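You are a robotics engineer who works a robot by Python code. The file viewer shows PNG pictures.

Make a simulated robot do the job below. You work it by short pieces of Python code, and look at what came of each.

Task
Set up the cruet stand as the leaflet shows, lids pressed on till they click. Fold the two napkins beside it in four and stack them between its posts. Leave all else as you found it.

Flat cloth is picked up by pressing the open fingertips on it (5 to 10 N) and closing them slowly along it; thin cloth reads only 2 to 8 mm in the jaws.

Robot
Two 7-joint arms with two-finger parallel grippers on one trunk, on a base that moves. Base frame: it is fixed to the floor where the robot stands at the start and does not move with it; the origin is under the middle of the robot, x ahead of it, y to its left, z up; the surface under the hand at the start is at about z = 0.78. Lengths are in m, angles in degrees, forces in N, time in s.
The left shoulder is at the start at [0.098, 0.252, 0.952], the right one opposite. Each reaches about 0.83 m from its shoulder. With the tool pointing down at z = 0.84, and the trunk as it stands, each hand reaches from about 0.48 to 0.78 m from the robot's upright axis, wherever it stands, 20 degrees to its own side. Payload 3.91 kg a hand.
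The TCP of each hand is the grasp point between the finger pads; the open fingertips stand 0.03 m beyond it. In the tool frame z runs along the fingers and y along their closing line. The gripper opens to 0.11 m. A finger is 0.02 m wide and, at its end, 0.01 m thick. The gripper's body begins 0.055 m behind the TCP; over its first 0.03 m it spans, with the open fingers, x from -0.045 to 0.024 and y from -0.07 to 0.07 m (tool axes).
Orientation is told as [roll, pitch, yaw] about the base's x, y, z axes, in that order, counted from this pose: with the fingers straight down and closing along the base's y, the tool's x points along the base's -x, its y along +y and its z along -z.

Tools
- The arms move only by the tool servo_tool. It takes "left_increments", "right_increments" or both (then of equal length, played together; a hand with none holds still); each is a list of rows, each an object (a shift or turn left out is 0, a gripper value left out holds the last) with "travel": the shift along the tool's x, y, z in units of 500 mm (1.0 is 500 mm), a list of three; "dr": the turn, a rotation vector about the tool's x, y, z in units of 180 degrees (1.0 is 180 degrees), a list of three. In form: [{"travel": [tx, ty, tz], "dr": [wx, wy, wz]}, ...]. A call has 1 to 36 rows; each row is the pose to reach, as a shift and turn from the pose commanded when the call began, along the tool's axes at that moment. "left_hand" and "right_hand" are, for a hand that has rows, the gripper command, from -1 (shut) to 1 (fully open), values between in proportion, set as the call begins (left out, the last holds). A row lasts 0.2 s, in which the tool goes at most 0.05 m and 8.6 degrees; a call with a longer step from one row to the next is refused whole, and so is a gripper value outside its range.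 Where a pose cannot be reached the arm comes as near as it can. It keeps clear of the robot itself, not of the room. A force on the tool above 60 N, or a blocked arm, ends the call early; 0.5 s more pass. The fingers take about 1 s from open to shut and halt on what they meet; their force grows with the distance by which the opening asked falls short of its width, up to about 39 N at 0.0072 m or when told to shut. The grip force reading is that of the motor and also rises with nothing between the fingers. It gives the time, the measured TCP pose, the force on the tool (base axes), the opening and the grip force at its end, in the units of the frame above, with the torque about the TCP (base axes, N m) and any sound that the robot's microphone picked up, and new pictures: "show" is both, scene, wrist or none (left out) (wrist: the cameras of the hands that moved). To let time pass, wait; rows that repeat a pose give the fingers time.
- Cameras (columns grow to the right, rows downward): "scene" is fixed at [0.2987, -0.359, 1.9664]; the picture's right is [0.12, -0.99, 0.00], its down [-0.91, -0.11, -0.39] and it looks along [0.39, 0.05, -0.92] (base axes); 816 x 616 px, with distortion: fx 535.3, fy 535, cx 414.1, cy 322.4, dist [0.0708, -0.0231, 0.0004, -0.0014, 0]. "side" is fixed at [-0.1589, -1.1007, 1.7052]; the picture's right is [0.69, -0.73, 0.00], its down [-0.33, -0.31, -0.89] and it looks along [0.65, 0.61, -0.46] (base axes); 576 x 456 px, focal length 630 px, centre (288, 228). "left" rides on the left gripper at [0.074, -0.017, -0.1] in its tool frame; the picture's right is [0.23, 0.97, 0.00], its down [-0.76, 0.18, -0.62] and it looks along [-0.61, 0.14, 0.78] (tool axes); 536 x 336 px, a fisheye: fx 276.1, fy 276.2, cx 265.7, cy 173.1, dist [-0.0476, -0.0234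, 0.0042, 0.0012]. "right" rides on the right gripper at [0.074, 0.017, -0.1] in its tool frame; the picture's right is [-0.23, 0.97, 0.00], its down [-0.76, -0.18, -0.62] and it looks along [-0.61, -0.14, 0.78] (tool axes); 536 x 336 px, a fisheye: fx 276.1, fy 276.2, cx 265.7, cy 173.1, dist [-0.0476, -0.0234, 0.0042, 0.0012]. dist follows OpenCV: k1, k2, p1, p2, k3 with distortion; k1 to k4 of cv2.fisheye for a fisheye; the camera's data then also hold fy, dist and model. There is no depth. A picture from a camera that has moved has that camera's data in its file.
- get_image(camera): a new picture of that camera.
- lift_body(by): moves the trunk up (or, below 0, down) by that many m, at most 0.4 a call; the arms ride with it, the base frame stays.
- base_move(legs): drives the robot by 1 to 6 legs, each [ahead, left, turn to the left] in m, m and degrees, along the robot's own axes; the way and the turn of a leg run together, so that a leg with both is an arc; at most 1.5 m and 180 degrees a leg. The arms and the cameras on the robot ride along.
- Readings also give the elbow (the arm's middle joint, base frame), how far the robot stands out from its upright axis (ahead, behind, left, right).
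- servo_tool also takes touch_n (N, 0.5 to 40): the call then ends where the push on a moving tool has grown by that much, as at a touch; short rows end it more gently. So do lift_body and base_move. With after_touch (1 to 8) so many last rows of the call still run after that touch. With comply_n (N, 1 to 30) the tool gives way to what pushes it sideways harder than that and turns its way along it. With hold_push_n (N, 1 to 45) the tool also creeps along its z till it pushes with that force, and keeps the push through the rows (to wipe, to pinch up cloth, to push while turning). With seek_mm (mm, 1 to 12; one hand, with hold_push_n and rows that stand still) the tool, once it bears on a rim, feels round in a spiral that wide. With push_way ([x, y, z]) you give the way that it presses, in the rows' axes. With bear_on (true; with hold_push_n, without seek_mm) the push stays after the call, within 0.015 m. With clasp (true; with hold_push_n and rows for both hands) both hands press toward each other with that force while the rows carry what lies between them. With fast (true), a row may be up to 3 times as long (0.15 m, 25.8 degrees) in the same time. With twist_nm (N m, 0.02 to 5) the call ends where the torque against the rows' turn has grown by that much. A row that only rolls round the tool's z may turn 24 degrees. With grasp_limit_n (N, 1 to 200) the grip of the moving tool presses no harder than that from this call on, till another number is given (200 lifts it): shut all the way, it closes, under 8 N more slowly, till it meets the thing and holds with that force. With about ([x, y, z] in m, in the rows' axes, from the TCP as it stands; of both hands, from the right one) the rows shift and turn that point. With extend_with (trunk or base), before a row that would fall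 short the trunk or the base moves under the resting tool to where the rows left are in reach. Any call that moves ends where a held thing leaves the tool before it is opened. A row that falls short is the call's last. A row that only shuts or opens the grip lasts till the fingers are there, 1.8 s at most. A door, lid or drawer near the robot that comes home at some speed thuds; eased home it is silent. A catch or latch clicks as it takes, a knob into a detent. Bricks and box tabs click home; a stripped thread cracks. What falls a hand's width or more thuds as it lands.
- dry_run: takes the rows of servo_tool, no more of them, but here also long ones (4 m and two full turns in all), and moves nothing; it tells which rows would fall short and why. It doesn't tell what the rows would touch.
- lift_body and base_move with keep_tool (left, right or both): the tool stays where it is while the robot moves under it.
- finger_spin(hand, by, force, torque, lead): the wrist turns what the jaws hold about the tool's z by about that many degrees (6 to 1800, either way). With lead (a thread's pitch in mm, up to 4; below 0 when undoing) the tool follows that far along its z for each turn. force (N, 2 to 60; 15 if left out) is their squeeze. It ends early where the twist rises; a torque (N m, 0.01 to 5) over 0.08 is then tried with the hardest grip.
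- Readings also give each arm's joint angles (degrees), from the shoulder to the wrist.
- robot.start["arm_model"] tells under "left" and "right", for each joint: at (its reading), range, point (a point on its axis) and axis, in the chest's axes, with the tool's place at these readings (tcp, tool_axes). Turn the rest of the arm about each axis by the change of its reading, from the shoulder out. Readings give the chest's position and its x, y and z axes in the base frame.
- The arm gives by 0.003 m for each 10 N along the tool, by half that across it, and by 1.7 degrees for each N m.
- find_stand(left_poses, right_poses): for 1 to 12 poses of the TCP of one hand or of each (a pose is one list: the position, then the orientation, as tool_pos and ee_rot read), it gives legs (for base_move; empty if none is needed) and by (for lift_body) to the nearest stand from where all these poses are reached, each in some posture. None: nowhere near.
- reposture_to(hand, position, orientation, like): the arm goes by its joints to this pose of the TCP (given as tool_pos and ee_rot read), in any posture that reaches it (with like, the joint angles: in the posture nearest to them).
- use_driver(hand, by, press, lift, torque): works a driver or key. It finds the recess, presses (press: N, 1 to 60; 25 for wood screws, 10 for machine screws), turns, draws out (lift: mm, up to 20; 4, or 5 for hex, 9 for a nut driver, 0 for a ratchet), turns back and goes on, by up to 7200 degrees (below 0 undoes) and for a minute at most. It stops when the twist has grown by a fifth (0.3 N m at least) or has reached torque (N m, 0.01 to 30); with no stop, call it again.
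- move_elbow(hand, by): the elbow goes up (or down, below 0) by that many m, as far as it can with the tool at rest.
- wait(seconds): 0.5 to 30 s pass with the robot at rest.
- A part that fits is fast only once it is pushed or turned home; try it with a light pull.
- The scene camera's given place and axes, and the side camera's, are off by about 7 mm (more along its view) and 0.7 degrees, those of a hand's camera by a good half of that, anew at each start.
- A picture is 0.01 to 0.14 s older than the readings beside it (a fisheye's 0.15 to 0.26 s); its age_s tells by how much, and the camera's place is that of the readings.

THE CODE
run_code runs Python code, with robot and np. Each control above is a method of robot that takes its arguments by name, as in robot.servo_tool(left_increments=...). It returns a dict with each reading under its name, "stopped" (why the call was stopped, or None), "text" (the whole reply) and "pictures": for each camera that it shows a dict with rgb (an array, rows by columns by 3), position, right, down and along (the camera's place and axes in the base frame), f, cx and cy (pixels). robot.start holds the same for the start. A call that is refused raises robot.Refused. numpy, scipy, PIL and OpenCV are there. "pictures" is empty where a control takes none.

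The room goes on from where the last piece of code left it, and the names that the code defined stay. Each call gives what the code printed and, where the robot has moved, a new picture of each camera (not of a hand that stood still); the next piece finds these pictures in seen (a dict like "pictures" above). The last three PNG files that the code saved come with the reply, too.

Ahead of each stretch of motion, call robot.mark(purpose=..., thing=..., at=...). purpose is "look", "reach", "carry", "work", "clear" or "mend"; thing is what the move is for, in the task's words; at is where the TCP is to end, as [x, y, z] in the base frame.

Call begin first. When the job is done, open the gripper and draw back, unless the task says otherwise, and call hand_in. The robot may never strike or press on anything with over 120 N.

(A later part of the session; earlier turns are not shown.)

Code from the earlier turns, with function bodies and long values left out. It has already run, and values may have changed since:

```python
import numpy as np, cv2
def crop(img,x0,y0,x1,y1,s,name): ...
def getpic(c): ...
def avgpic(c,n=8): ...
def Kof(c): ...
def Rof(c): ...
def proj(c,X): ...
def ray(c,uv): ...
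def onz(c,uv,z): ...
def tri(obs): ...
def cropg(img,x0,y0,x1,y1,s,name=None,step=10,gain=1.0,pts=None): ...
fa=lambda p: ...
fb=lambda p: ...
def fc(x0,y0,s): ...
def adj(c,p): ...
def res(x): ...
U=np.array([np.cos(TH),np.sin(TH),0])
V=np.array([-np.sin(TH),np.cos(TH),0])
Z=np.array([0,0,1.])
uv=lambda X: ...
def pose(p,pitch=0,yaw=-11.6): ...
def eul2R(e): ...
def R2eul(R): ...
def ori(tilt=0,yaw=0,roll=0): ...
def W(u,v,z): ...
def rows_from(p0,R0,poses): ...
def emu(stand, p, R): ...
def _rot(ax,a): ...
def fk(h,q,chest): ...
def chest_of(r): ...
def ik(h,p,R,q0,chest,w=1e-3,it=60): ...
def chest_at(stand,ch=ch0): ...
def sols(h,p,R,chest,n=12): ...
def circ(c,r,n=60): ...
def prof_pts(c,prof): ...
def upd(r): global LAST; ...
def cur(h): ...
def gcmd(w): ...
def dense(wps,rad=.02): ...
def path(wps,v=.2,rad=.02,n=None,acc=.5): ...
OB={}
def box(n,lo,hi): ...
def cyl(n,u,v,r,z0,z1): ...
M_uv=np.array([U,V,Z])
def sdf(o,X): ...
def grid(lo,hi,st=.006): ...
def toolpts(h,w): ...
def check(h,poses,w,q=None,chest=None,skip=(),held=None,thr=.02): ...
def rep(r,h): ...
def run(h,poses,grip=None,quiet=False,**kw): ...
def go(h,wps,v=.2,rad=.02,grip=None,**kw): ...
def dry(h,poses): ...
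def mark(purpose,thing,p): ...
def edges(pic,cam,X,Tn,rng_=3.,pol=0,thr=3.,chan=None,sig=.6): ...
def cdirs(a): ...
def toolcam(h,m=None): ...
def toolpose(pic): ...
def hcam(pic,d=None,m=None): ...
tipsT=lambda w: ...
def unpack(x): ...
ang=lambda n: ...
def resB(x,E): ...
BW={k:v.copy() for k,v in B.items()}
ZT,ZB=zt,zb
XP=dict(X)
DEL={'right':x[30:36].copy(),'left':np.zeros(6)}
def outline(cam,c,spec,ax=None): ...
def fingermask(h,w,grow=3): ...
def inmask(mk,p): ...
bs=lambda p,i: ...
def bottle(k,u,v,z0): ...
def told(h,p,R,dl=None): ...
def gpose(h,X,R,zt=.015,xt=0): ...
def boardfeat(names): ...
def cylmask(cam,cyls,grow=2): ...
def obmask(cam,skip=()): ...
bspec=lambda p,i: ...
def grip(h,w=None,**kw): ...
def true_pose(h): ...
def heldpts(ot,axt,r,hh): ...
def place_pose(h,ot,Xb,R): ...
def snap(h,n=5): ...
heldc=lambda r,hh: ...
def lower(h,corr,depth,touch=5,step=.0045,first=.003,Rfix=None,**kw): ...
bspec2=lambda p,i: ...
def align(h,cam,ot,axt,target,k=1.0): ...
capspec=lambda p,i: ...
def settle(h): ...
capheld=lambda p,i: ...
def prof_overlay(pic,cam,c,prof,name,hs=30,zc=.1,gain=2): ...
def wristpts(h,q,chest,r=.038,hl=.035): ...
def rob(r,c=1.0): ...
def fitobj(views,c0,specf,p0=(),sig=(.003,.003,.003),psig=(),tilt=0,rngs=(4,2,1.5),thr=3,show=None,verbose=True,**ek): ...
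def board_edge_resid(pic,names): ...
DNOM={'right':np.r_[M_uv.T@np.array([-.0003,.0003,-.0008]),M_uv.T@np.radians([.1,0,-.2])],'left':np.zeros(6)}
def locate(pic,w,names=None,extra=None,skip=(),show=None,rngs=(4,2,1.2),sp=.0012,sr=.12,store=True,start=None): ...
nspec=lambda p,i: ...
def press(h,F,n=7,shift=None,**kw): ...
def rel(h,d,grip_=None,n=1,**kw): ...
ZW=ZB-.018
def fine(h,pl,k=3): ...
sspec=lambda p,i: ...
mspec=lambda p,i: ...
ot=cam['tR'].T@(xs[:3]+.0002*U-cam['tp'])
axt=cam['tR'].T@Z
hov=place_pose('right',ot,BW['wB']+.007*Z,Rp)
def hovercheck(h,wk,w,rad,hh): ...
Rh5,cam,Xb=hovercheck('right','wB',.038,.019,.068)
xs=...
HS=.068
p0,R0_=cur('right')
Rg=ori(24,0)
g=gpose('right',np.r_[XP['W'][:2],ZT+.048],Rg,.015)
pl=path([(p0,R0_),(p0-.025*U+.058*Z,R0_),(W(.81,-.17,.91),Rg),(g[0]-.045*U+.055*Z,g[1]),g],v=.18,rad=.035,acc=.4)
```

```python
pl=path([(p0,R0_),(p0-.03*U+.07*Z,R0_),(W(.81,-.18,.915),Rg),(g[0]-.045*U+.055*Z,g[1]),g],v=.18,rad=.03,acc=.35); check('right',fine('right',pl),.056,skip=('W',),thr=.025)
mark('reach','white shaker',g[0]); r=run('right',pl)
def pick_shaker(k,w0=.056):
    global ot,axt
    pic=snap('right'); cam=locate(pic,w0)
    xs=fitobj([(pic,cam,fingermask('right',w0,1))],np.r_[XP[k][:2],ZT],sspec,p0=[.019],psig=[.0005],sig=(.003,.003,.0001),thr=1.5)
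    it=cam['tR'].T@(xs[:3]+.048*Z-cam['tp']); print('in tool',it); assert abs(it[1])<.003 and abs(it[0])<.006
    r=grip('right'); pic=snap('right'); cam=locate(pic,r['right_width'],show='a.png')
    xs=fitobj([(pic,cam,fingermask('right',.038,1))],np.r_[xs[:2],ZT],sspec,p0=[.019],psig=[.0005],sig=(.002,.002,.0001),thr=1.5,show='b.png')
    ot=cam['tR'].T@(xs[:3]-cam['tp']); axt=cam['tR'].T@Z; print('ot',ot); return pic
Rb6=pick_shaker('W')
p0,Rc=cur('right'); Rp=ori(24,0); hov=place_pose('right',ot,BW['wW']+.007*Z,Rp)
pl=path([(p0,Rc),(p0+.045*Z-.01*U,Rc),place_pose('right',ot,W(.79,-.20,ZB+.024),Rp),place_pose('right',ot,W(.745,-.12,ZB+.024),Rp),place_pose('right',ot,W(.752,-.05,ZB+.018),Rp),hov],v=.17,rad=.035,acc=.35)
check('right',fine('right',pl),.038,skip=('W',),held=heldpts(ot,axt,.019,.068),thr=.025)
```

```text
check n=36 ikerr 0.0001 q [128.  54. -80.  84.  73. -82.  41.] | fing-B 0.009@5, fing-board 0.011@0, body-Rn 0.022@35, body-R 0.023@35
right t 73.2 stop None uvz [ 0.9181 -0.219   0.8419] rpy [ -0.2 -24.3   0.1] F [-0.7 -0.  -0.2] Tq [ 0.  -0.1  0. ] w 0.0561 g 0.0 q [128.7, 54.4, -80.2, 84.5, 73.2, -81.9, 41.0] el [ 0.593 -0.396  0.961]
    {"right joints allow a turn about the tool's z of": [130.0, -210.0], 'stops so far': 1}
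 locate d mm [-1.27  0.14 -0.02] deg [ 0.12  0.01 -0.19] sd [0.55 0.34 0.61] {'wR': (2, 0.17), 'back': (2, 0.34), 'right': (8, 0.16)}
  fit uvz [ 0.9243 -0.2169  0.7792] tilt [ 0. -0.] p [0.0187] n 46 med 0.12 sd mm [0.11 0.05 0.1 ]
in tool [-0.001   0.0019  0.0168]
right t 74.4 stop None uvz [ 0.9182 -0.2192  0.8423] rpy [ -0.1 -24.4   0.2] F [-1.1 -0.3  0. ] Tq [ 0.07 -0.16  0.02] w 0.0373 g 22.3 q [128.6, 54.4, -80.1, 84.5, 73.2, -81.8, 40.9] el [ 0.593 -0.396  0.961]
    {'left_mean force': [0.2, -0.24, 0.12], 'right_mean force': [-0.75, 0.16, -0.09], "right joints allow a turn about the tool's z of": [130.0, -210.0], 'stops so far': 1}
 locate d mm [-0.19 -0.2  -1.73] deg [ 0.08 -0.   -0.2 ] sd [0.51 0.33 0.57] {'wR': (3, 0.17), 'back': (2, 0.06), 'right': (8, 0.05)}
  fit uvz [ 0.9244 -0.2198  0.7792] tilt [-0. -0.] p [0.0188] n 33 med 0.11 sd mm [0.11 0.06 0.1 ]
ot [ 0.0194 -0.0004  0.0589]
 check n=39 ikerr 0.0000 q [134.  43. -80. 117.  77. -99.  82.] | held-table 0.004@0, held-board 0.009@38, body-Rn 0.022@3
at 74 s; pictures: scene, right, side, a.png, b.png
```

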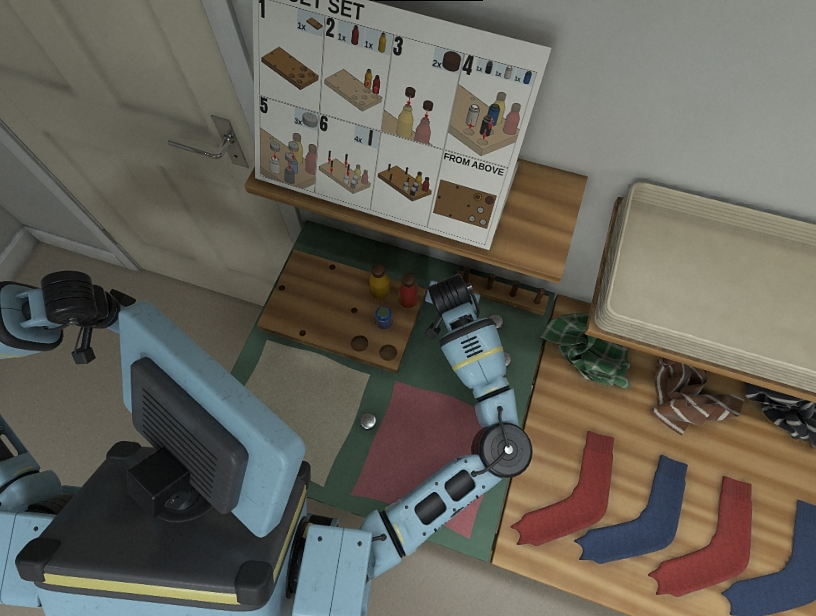

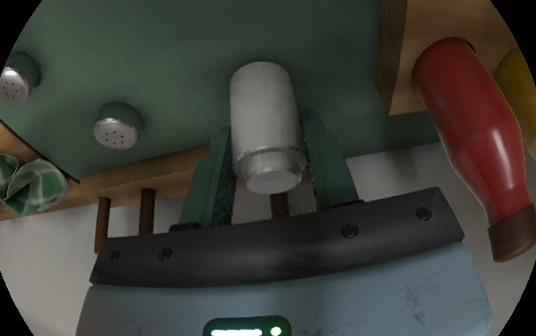

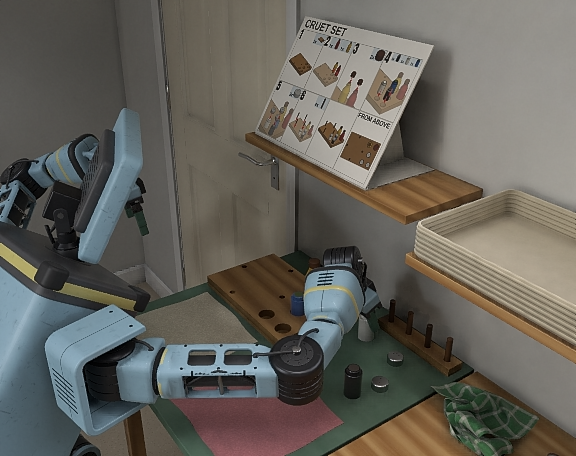

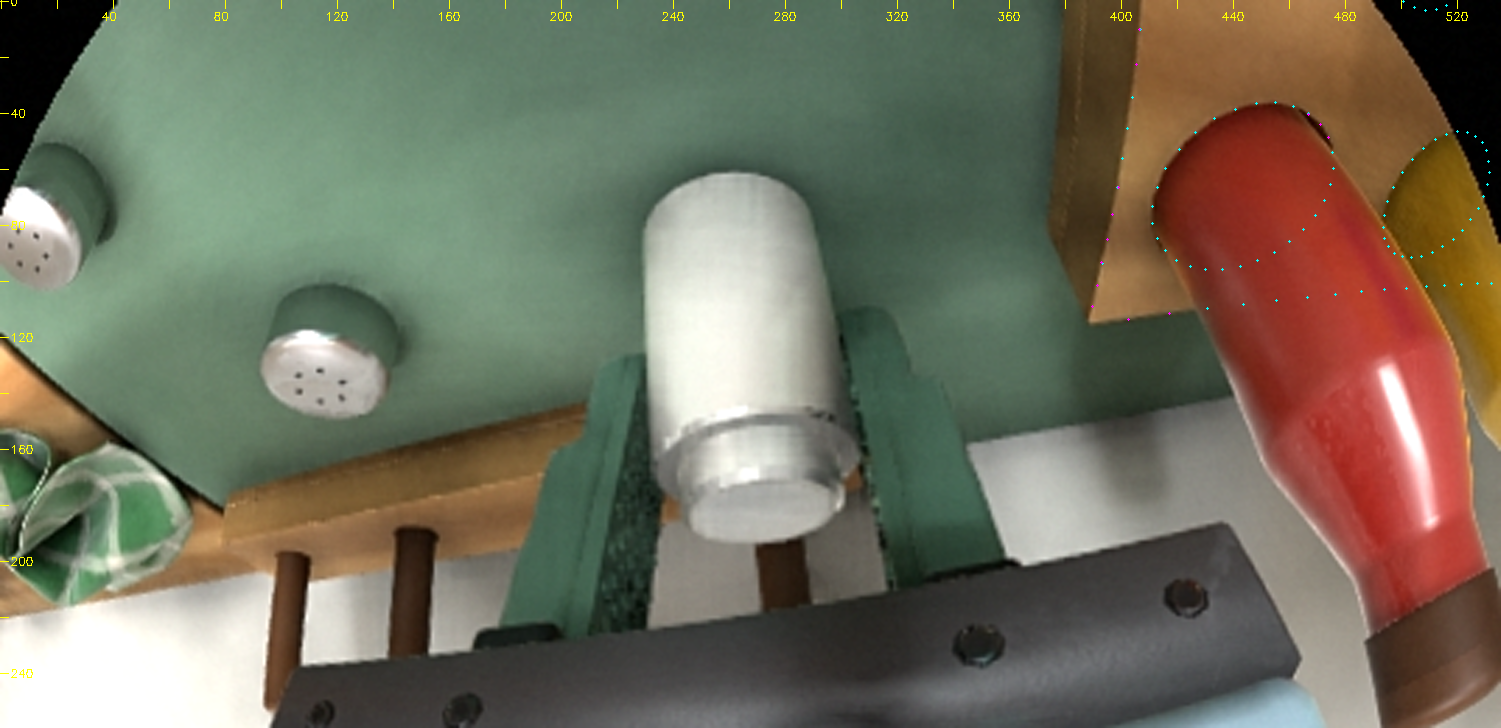

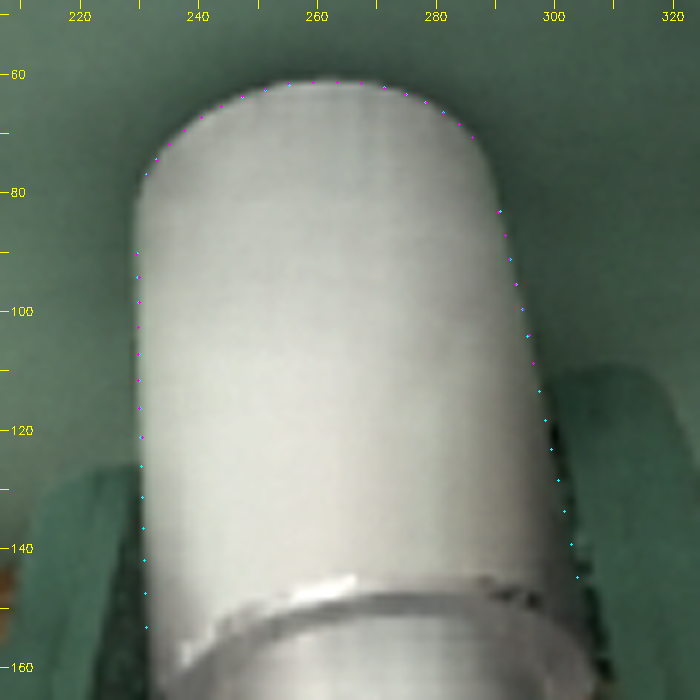

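```python
DEL['right']=Rh5['dl'].copy(); hov=place_pose('right',ot,BW['wW']+.007*Z,Rp)
pl=path([(p0,Rc),(p0+.045*Z-.01*U,Rc),place_pose('right',ot,W(.79,-.20,ZB+.024),Rp),place_pose('right',ot,W(.745,-.12,ZB+.024),Rp),place_pose('right',ot,W(.752,-.05,ZB+.018),Rp),hov],v=.17,rad=.035,acc=.35)
dry('right',pl)
mark('carry','white shaker',hov[0]-.025*Z); r=run('right',pl); del OB['W']
Rh6,cam,Xb=hovercheck('right','wW',.038,.019,.068)
xs=fitobj([(Rh6,cam,fingermask('right',.038,1))],Xb,sspec,p0=[.019],psig=[.0005],sig=(.002,.002,.0001),thr=1.5,rngs=(2,1.2,1)); print((uv(xs[:3])-uv(BW['wW']))*1e3)
```

```text
every row is in reach
right t 77.5 stop None uvz [ 0.7522 -0.0418  0.8786] rpy [ -0.4 -23.9   0.6] F [-0.5 -0.1 -0.9] Tq [ 0.01 -0.07  0.  ] w 0.0373 g 22.8 q [134.0, 42.7, -79.4, 116.4, 76.3, -98.8, 81.6] el [ 0.627 -0.339  0.988]
    {"right joints allow a turn about the tool's z of": [90.0, -250.0], 'stops so far': 1}
 locate d mm [-0.24  0.52  0.  ] deg [ 0.22  0.13 -0.24] sd [0.11 0.16 0.12] {'wW': (13, 0.21), 'wK': (30, 0.13), 'hB': (14, 0.07), 'hL': (14, 0.04), 'hF': (14, 0.28), 'back': (13, 0.16), 'right': (19, 0.1), 'left': (22, 0.06)}
off [0.3829 0.9142 7.3171] axis [0.0114 0.003  0.9999]
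  fit uvz [ 0.758  -0.0414  0.8164] tilt [-0.  0.] p [0.0188] n 32 med 0.08 sd mm [0.1  0.07 0.1 ]
[0.4062 0.905  7.3174]
at 78 s; pictures: scene, right, side, a.png
```

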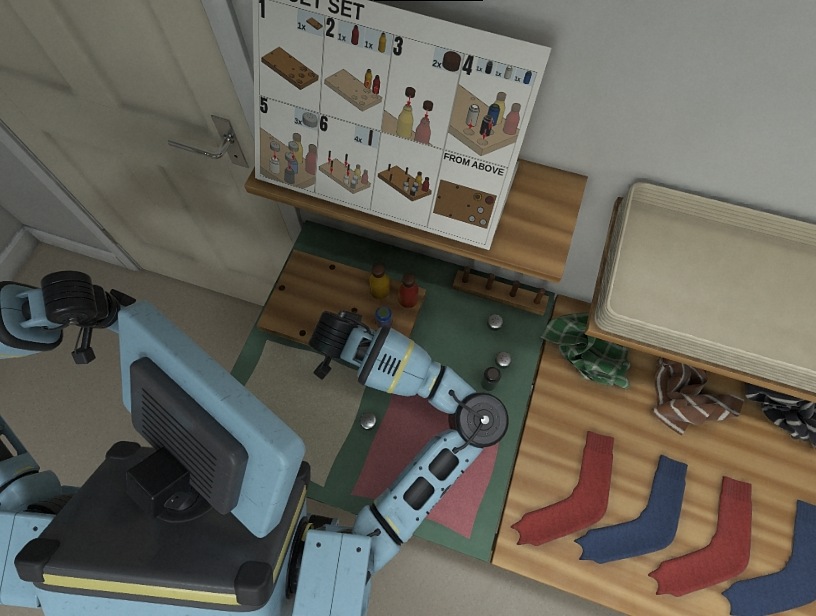

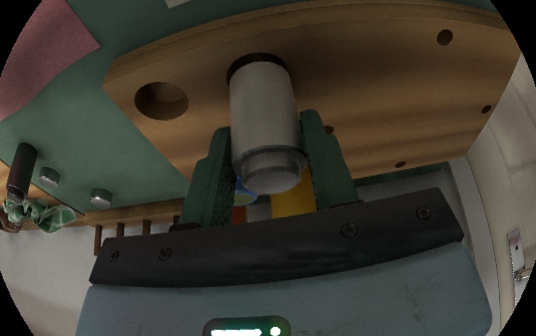

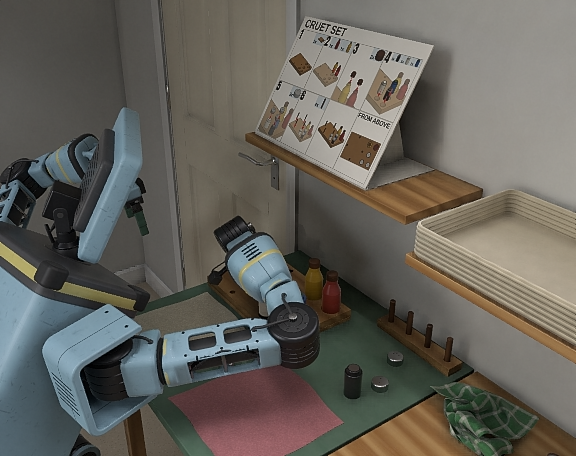

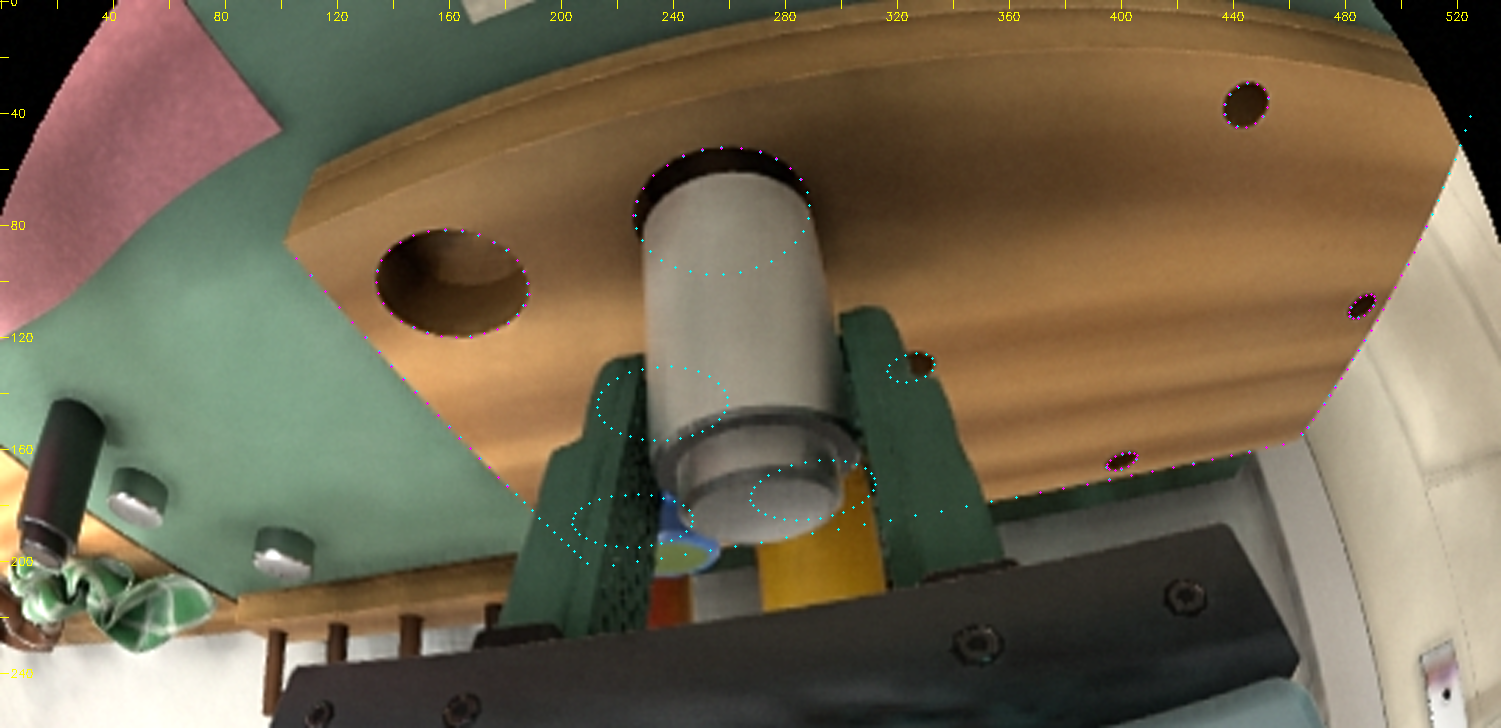

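```python
z0=cur('right')[0][2]; r=lower('right',-.0007*U-.0009*V,.0073+.022,first=.002,touch=5)
assert z0-cur('right')[0][2]>.022
mark('clear','white shaker',cur('right')[0]); r=grip('right',.054)
cyl('W',*uv(BW['wW'])[:2],.019,ZW,ZW+HS)
p0,R0_=cur('right'); DEL['right']=DNOM['right'].copy()
Rg=ori(22,-8); g=gpose('right',np.r_[XP['K'][:2],ZT+.048],Rg,.015)
pl=path([(p0,R0_),(p0-.02*U+.065*Z,R0_),(W(.745,-.2,.92),ori(23,-4)),(g[0]-.025*U+.068*Z+.003*V,g[1]),g],v=.2,rad=.03,acc=.35); check('right',fine('right',pl),.054,skip=('K',),thr=.025); dry('right',pl)
```

```text
right t 80.3 stop stopped in row 8 (right hand): the force on the tool changed by as much as was asked; the commanded pose now lies on the row's line, as far along as the tool got uvz [ 0.7509 -0.043   0.8536] rpy [ -0.3 -24.2   0.6] F [-0.8 -0.4  0.7] Tq [ 0.06 -0.04  0.03] w 0.0373 g 22.5 q [131.1, 43.6, -80.5, 118.2, 73.1, -97.0, 82.7] el [ 0.626 -0.343  0.974]
    {"right joints allow a turn about the tool's z of": [90.0, -250.0], 'stops so far': 1, 'stopped in row 8 (right hand)': "the force on the tool changed by as much as was asked; the commanded pose now lies on the row's line, as far along as the tool got"}
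   sank mm 24.5
right t 80.8 stop None uvz [ 0.7512 -0.043   0.8537] rpy [ -0.4 -23.7   0.7] F [-0.3 -0.2 -0.1] Tq [ 0.02 -0.04  0.01] w 0.0545 g 0.2 q [131.1, 43.5, -80.4, 117.8, 73.5, -97.2, 82.4] el [ 0.627 -0.343  0.974]
    {'left_mean force': [-0.11, -0.02, -0.18], 'right_mean force': [-0.5, -0.1, 0.28], "right joints allow a turn about the tool's z of": [90.0, -250.0], 'stops so far': 1}
 check n=42 ikerr 0.0001 q [128.  87. -79. 114.  79. -85.  46.] | fing-W 0.007@2, fing-board 0.015@0
every row is in reach
at 81 s; pictures: scene, right, side
```

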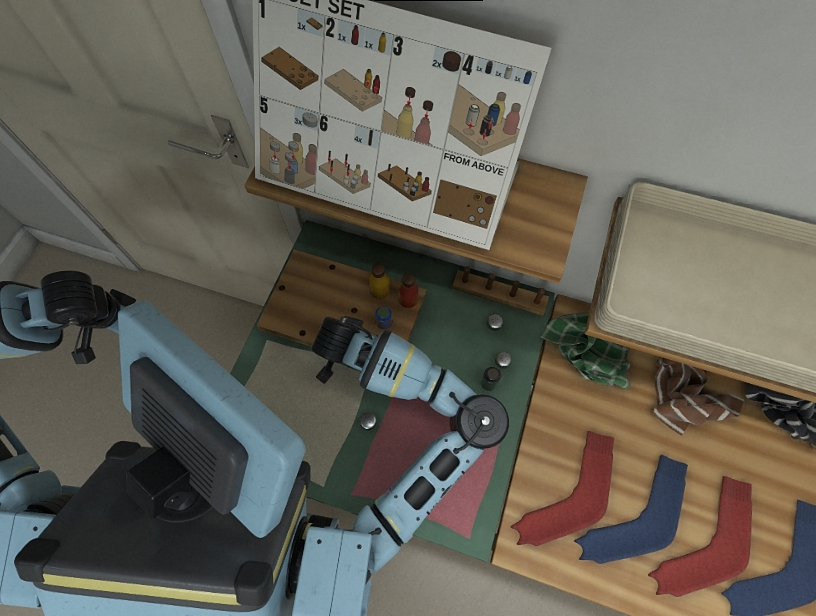

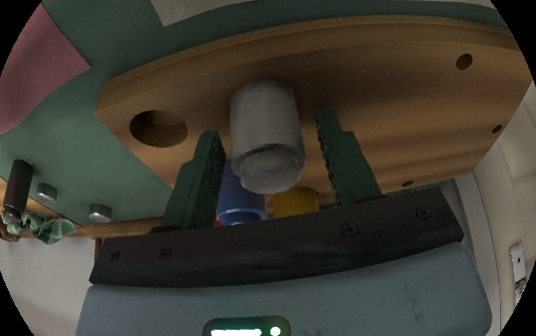

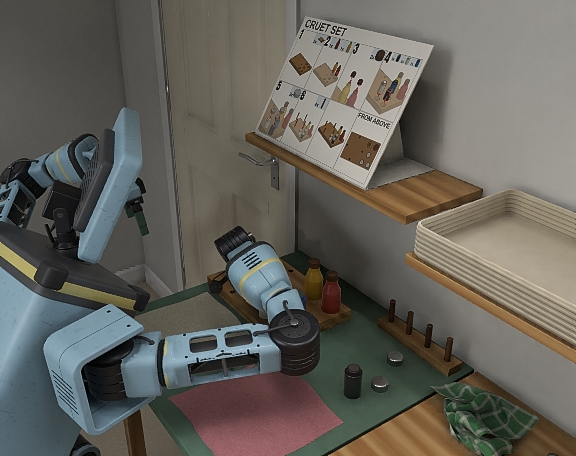

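```python
mark('reach','black shaker',g[0]); r=run('right',pl)
Rb7=pick_shaker('K',.0545)
p0,Rc=cur('right'); Rp=ori(22,0); DEL['right']=Rh6['dl'].copy(); hov=place_pose('right',ot,BW['wK']+.007*Z,Rp)
pl=path([(p0,Rc),(p0+.048*Z,Rc),place_pose('right',ot,W(.76,-.2,ZB+.022),Rp),place_pose('right',ot,W(.757,-.125,ZB+.018),Rp),hov],v=.17,rad=.035,acc=.35)
check('right',fine('right',pl),.038,skip=('K',),held=heldpts(ot,axt,.019,.068),thr=.025); dry('right',pl)
```

```text
right t 84.1 stop None uvz [ 0.7645 -0.3503  0.8413] rpy [  0.3 -22.1  -8. ] F [-0.8 -0.2 -0.2] Tq [ 0.01 -0.12  0.01] w 0.0545 g 0.0 q [121.3, 87.2, -72.1, 114.1, 78.5, -84.7, 45.8] el [ 0.439 -0.506  0.96 ]
    {"right joints allow a turn about the tool's z of": [120.0, -210.0], 'stops so far': 1}
 locate d mm [-0.25 -0.05 -1.26] deg [ 0.08  0.   -0.21] sd [1.16 0.96 0.68] {'back': (1, 0.09), 'right': (6, 0.09)}
  fit uvz [ 0.771  -0.3499  0.7792] tilt [-0. -0.] p [0.0184] n 46 med 0.25 sd mm [0.1  0.07 0.1 ]
in tool [-0.0011  0.0014  0.0145]
right t 85.2 stop None uvz [ 0.7647 -0.3503  0.8415] rpy [  0.3 -22.2  -8. ] F [-0.9 -0.3 -0.1] Tq [ 0.01 -0.14  0.02] w 0.0373 g 22.1 q [121.3, 87.2, -72.1, 114.1, 78.5, -84.7, 45.9] el [ 0.439 -0.506  0.96 ]
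    {'left_mean force': [-0.18, 0.09, 0.0], 'right_mean force': [-0.82, 0.01, 0.03], "right joints allow a turn about the tool's z of": [120.0, -210.0], 'stops so far': 1}
 locate d mm [-0.21  0.08 -0.94] deg [ 0.09 -0.   -0.21] sd [1.16 0.95 0.68] {'back': (1, 0.15), 'right': (7, 0.04)}
  fit uvz [ 0.7705 -0.3508  0.7792] tilt [ 0. -0.] p [0.0181] n 31 med 0.19 sd mm [0.1  0.07 0.1 ]
ot [ 0.0176 -0.      0.0594]
 check n=33 ikerr 0.0001 q [ 128.   54.  -71.  120.   77. -101.   73.] | held-table 0.003@0, held-board 0.007@32, fing-W 0.022@32
every row is in reach
at 85 s; pictures: scene, right, side, a.png, b.png
```

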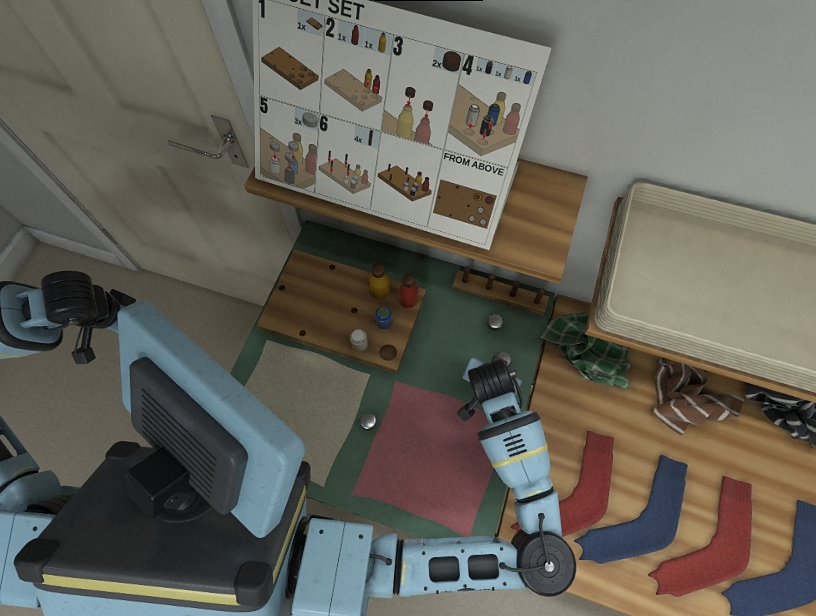

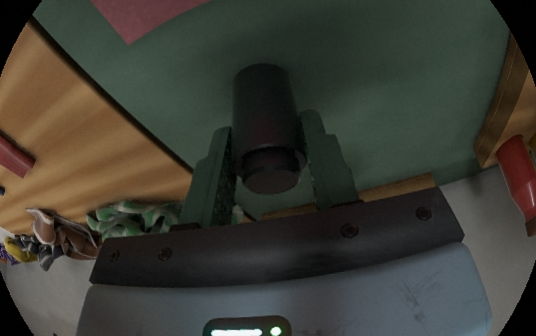

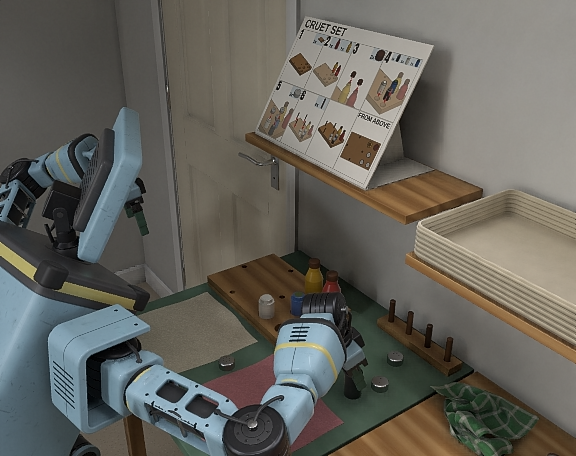

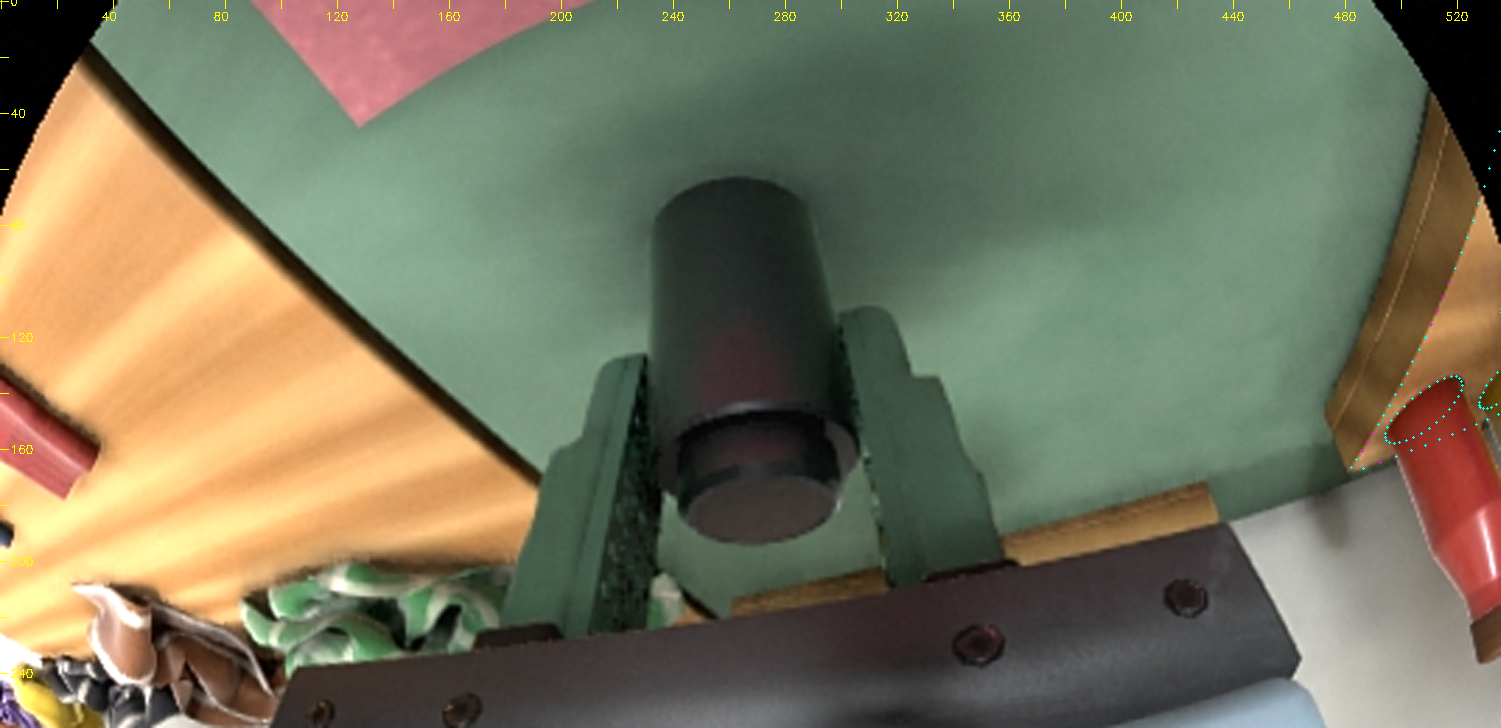

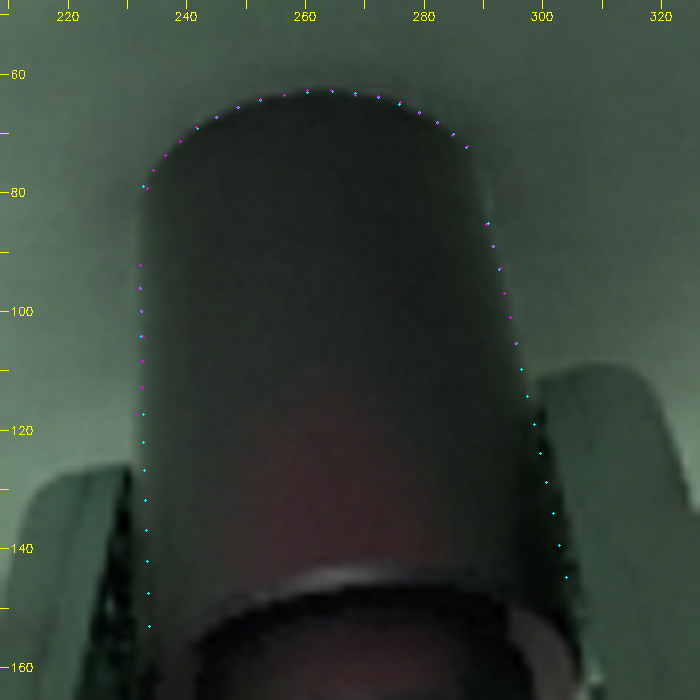

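```python
mark('carry','black shaker',hov[0]-.025*Z); r=run('right',pl); del OB['K']
Rh7,cam,Xb=hovercheck('right','wK',.038,.019,.068)
xs=fitobj([(Rh7,cam,fingermask('right',.038,1))],Xb,sspec,p0=[.0185],psig=[.0005],sig=(.002,.002,.0001),thr=1.5,rngs=(2,1.2,1)); print((uv(xs[:3])-uv(BW['wK']))*1e3)
```

```text
right t 87.8 stop None uvz [ 0.7521 -0.1128  0.8764] rpy [ -0.2 -22.    0.4] F [-0.6 -0.3 -0.6] Tq [ 0.05 -0.07  0.02] w 0.0373 g 22.2 q [132.0, 54.7, -76.4, 119.9, 78.7, -97.9, 73.7] el [ 0.591 -0.397  0.977]
    {"right joints allow a turn about the tool's z of": [100.0, -240.0], 'stops so far': 1}
 locate d mm [-0.03  0.35 -0.73] deg [ 0.21 -0.02 -0.22] sd [0.25 0.23 0.41] {'wK': (11, 0.1), 'hB': (14, 0.09), 'hL': (7, 0.1), 'back': (18, 0.11), 'right': (9, 0.21), 'left': (13, 0.06)}
off [ 0.8905 -0.2236  4.9628] axis [0.0021 0.0045 1.    ]
  fit uvz [ 0.758  -0.1128  0.8141] tilt [ 0. -0.] p [0.0182] n 33 med 0.15 sd mm [0.11 0.07 0.1 ]
[ 0.7555 -0.3735  4.9608]
at 88 s; pictures: scene, right, side, a.png
```

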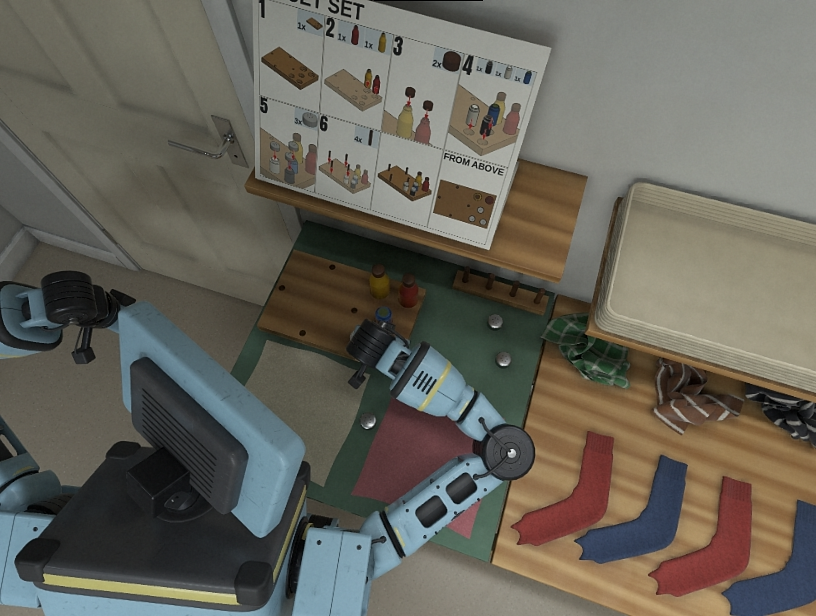

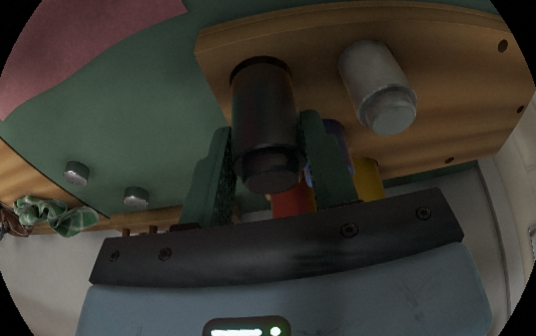

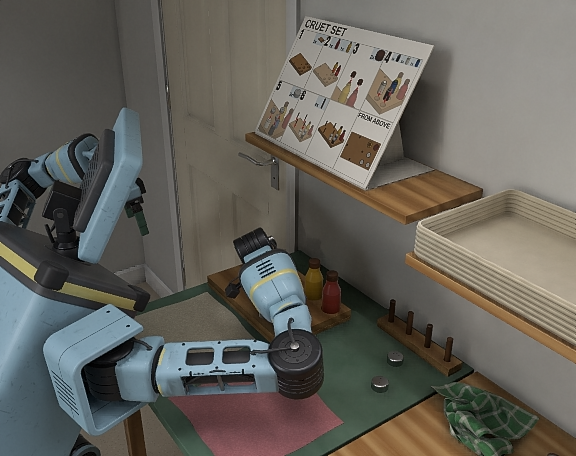

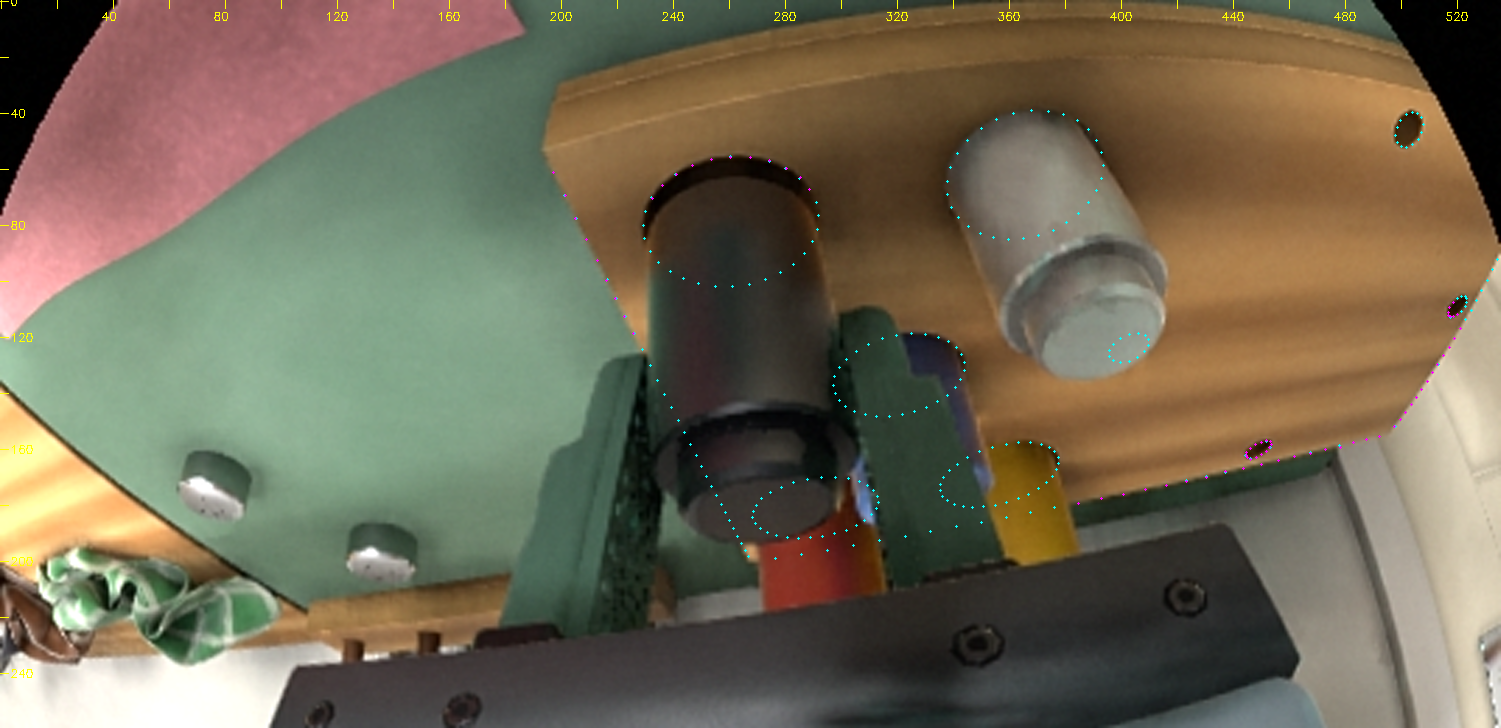

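```python
z0=cur('right')[0][2]; r=lower('right',-.0007*U+.0002*V,.005+.023,first=.001,touch=5)
assert z0-cur('right')[0][2]>.020
mark('clear','black shaker',cur('right')[0]); r=grip('right',.054)
cyl('K',*uv(BW['wK'])[:2],.019,ZW,ZW+HS)
p0,R0_=cur('right'); DEL['right']=DNOM['right'].copy()
Rg=ori(18,0); g=gpose('right',np.r_[XP['lidA'][:2],ZT+.009],Rg,.026,.002); hv=(g[0]+.024*Z,g[1])
pl=path([(p0,R0_),(p0-.012*U+.068*Z,R0_),(W(.79,-.22,.915),Rg),(hv[0]+.03*Z-.02*U+.01*V,hv[1]),hv],v=.2,rad=.03,acc=.35); check('right',fine('right',pl),.054,thr=.02); check('right',[g],.054)
```

```text
right t 90.4 stop stopped in row 7 (right hand): the force on the tool changed by as much as was asked; the commanded pose now lies on the row's line, as far along as the tool got uvz [ 0.7516 -0.1126  0.854 ] rpy [ -0.6 -22.2   0.5] F [-0.4 -0.3  1. ] Tq [ 0.04 -0.08  0.01] w 0.0373 g 21.4 q [129.2, 55.1, -77.4, 121.3, 75.7, -96.4, 74.5] el [ 0.591 -0.399  0.966]
    {"right joints allow a turn about the tool's z of": [100.0, -250.0], 'stops so far': 1, 'stopped in row 7 (right hand)': "the force on the tool changed by as much as was asked; the commanded pose now lies on the row's line, as far along as the tool got"}
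   sank mm 22.5
right t 91.0 stop None uvz [ 0.7515 -0.1126  0.8539] rpy [ -0.6 -22.2   0.5] F [-0.6 -0.2  0.2] Tq [ 0.02 -0.07  0.02] w 0.0541 g 0.1 q [129.2, 55.1, -77.4, 121.3, 75.7, -96.4, 74.5] el [ 0.589 -0.4    0.966]
    {'left_mean force': [-0.12, -0.31, -0.19], 'right_mean force': [-0.52, -0.17, 0.51], "right joints allow a turn about the tool's z of": [100.0, -250.0], 'stops so far': 1}
 check n=36 ikerr 0.0001 q [127.  61. -77.  74.  79. -85.  24.] | fing-W 0.006@0, fing-K 0.007@6, fing-lidA 0.014@35, fing-board 0.015@0
 check n=1 ikerr 0.0001 q [125.  61. -78.  75.  79. -82.  25.] | fing-table 0.003@0, fing-lidA 0.008@0
at 91 s; pictures: scene, right, side
```

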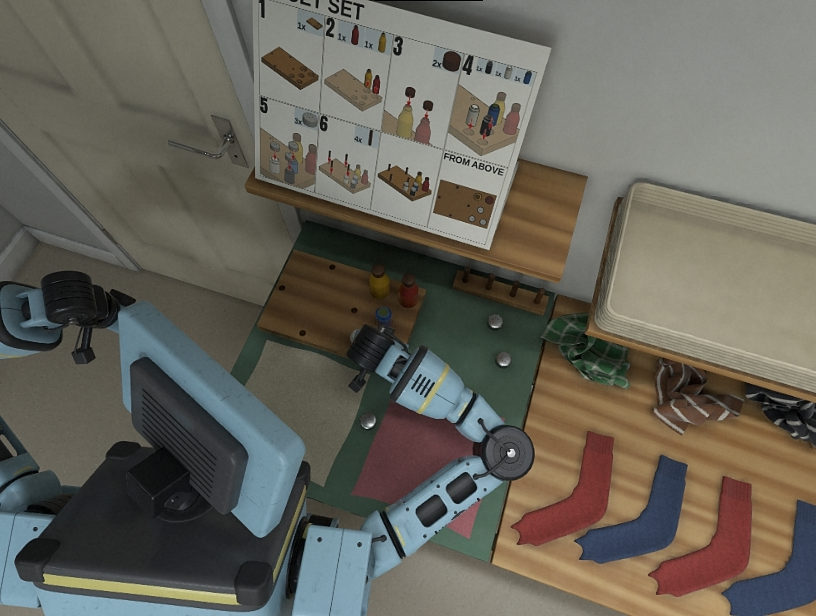

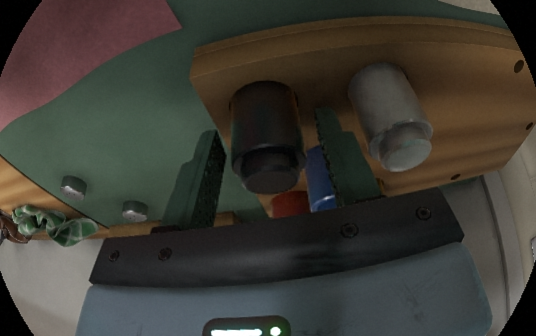

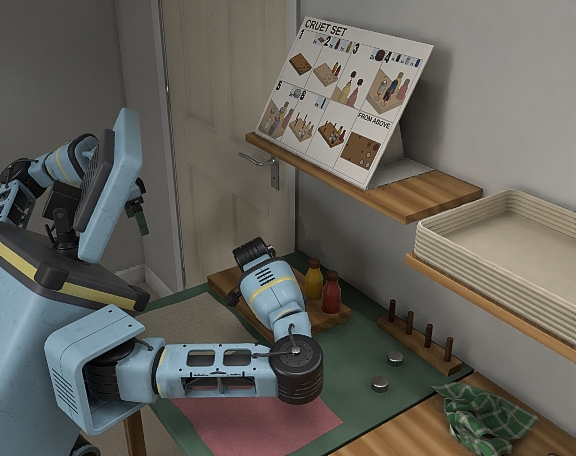

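```python
mark('reach','lid for the blue shaker',g[0]); r=run('right',pl)
Ra8=settle('right'); cam=locate(Ra8,.054)
lidspec=lambda p,i:[('side',p[0],.002,p[1]-.004,4,(1,-1)),('arc',p[0],0,-75,75,16),('arc',p[0]-p[2],p[1],110,250,16)]
xl=fitobj([(Ra8,cam,fingermask('right',.054,1))],np.r_[XP['lidA'][:2],ZT],lidspec,p0=[.0183,.015,.0005],psig=[.001,.002,.0005],sig=(.002,.002,.0001),show='b.png',thr=1.2)
```

```text
right t 93.8 stop None uvz [ 0.9129 -0.3267  0.837 ] rpy [  0.  -17.9   0.1] F [-0.4 -0.3 -0.1] Tq [ 0.04 -0.07  0.01] w 0.0541 g 0.1 q [126.1, 60.8, -75.4, 74.5, 78.3, -85.6, 23.8] el [ 0.568 -0.424  0.956]
    {"right joints allow a turn about the tool's z of": [150.0, -190.0], 'stops so far': 1}
 locate d mm [-0.71  0.14 -1.6 ] deg [ 0.07  0.01 -0.19] sd [0.94 0.86 0.67] {'back': (3, 0.12), 'right': (3, 0.06)}
  fit uvz [ 0.9173 -0.3246  0.7792] tilt [ 0. -0.] p [0.0179 0.0159 0.0006] n 36 med 0.1 sd mm [0.21 0.09 0.1 ]
at 94 s; pictures: scene, right, side, b.png
```

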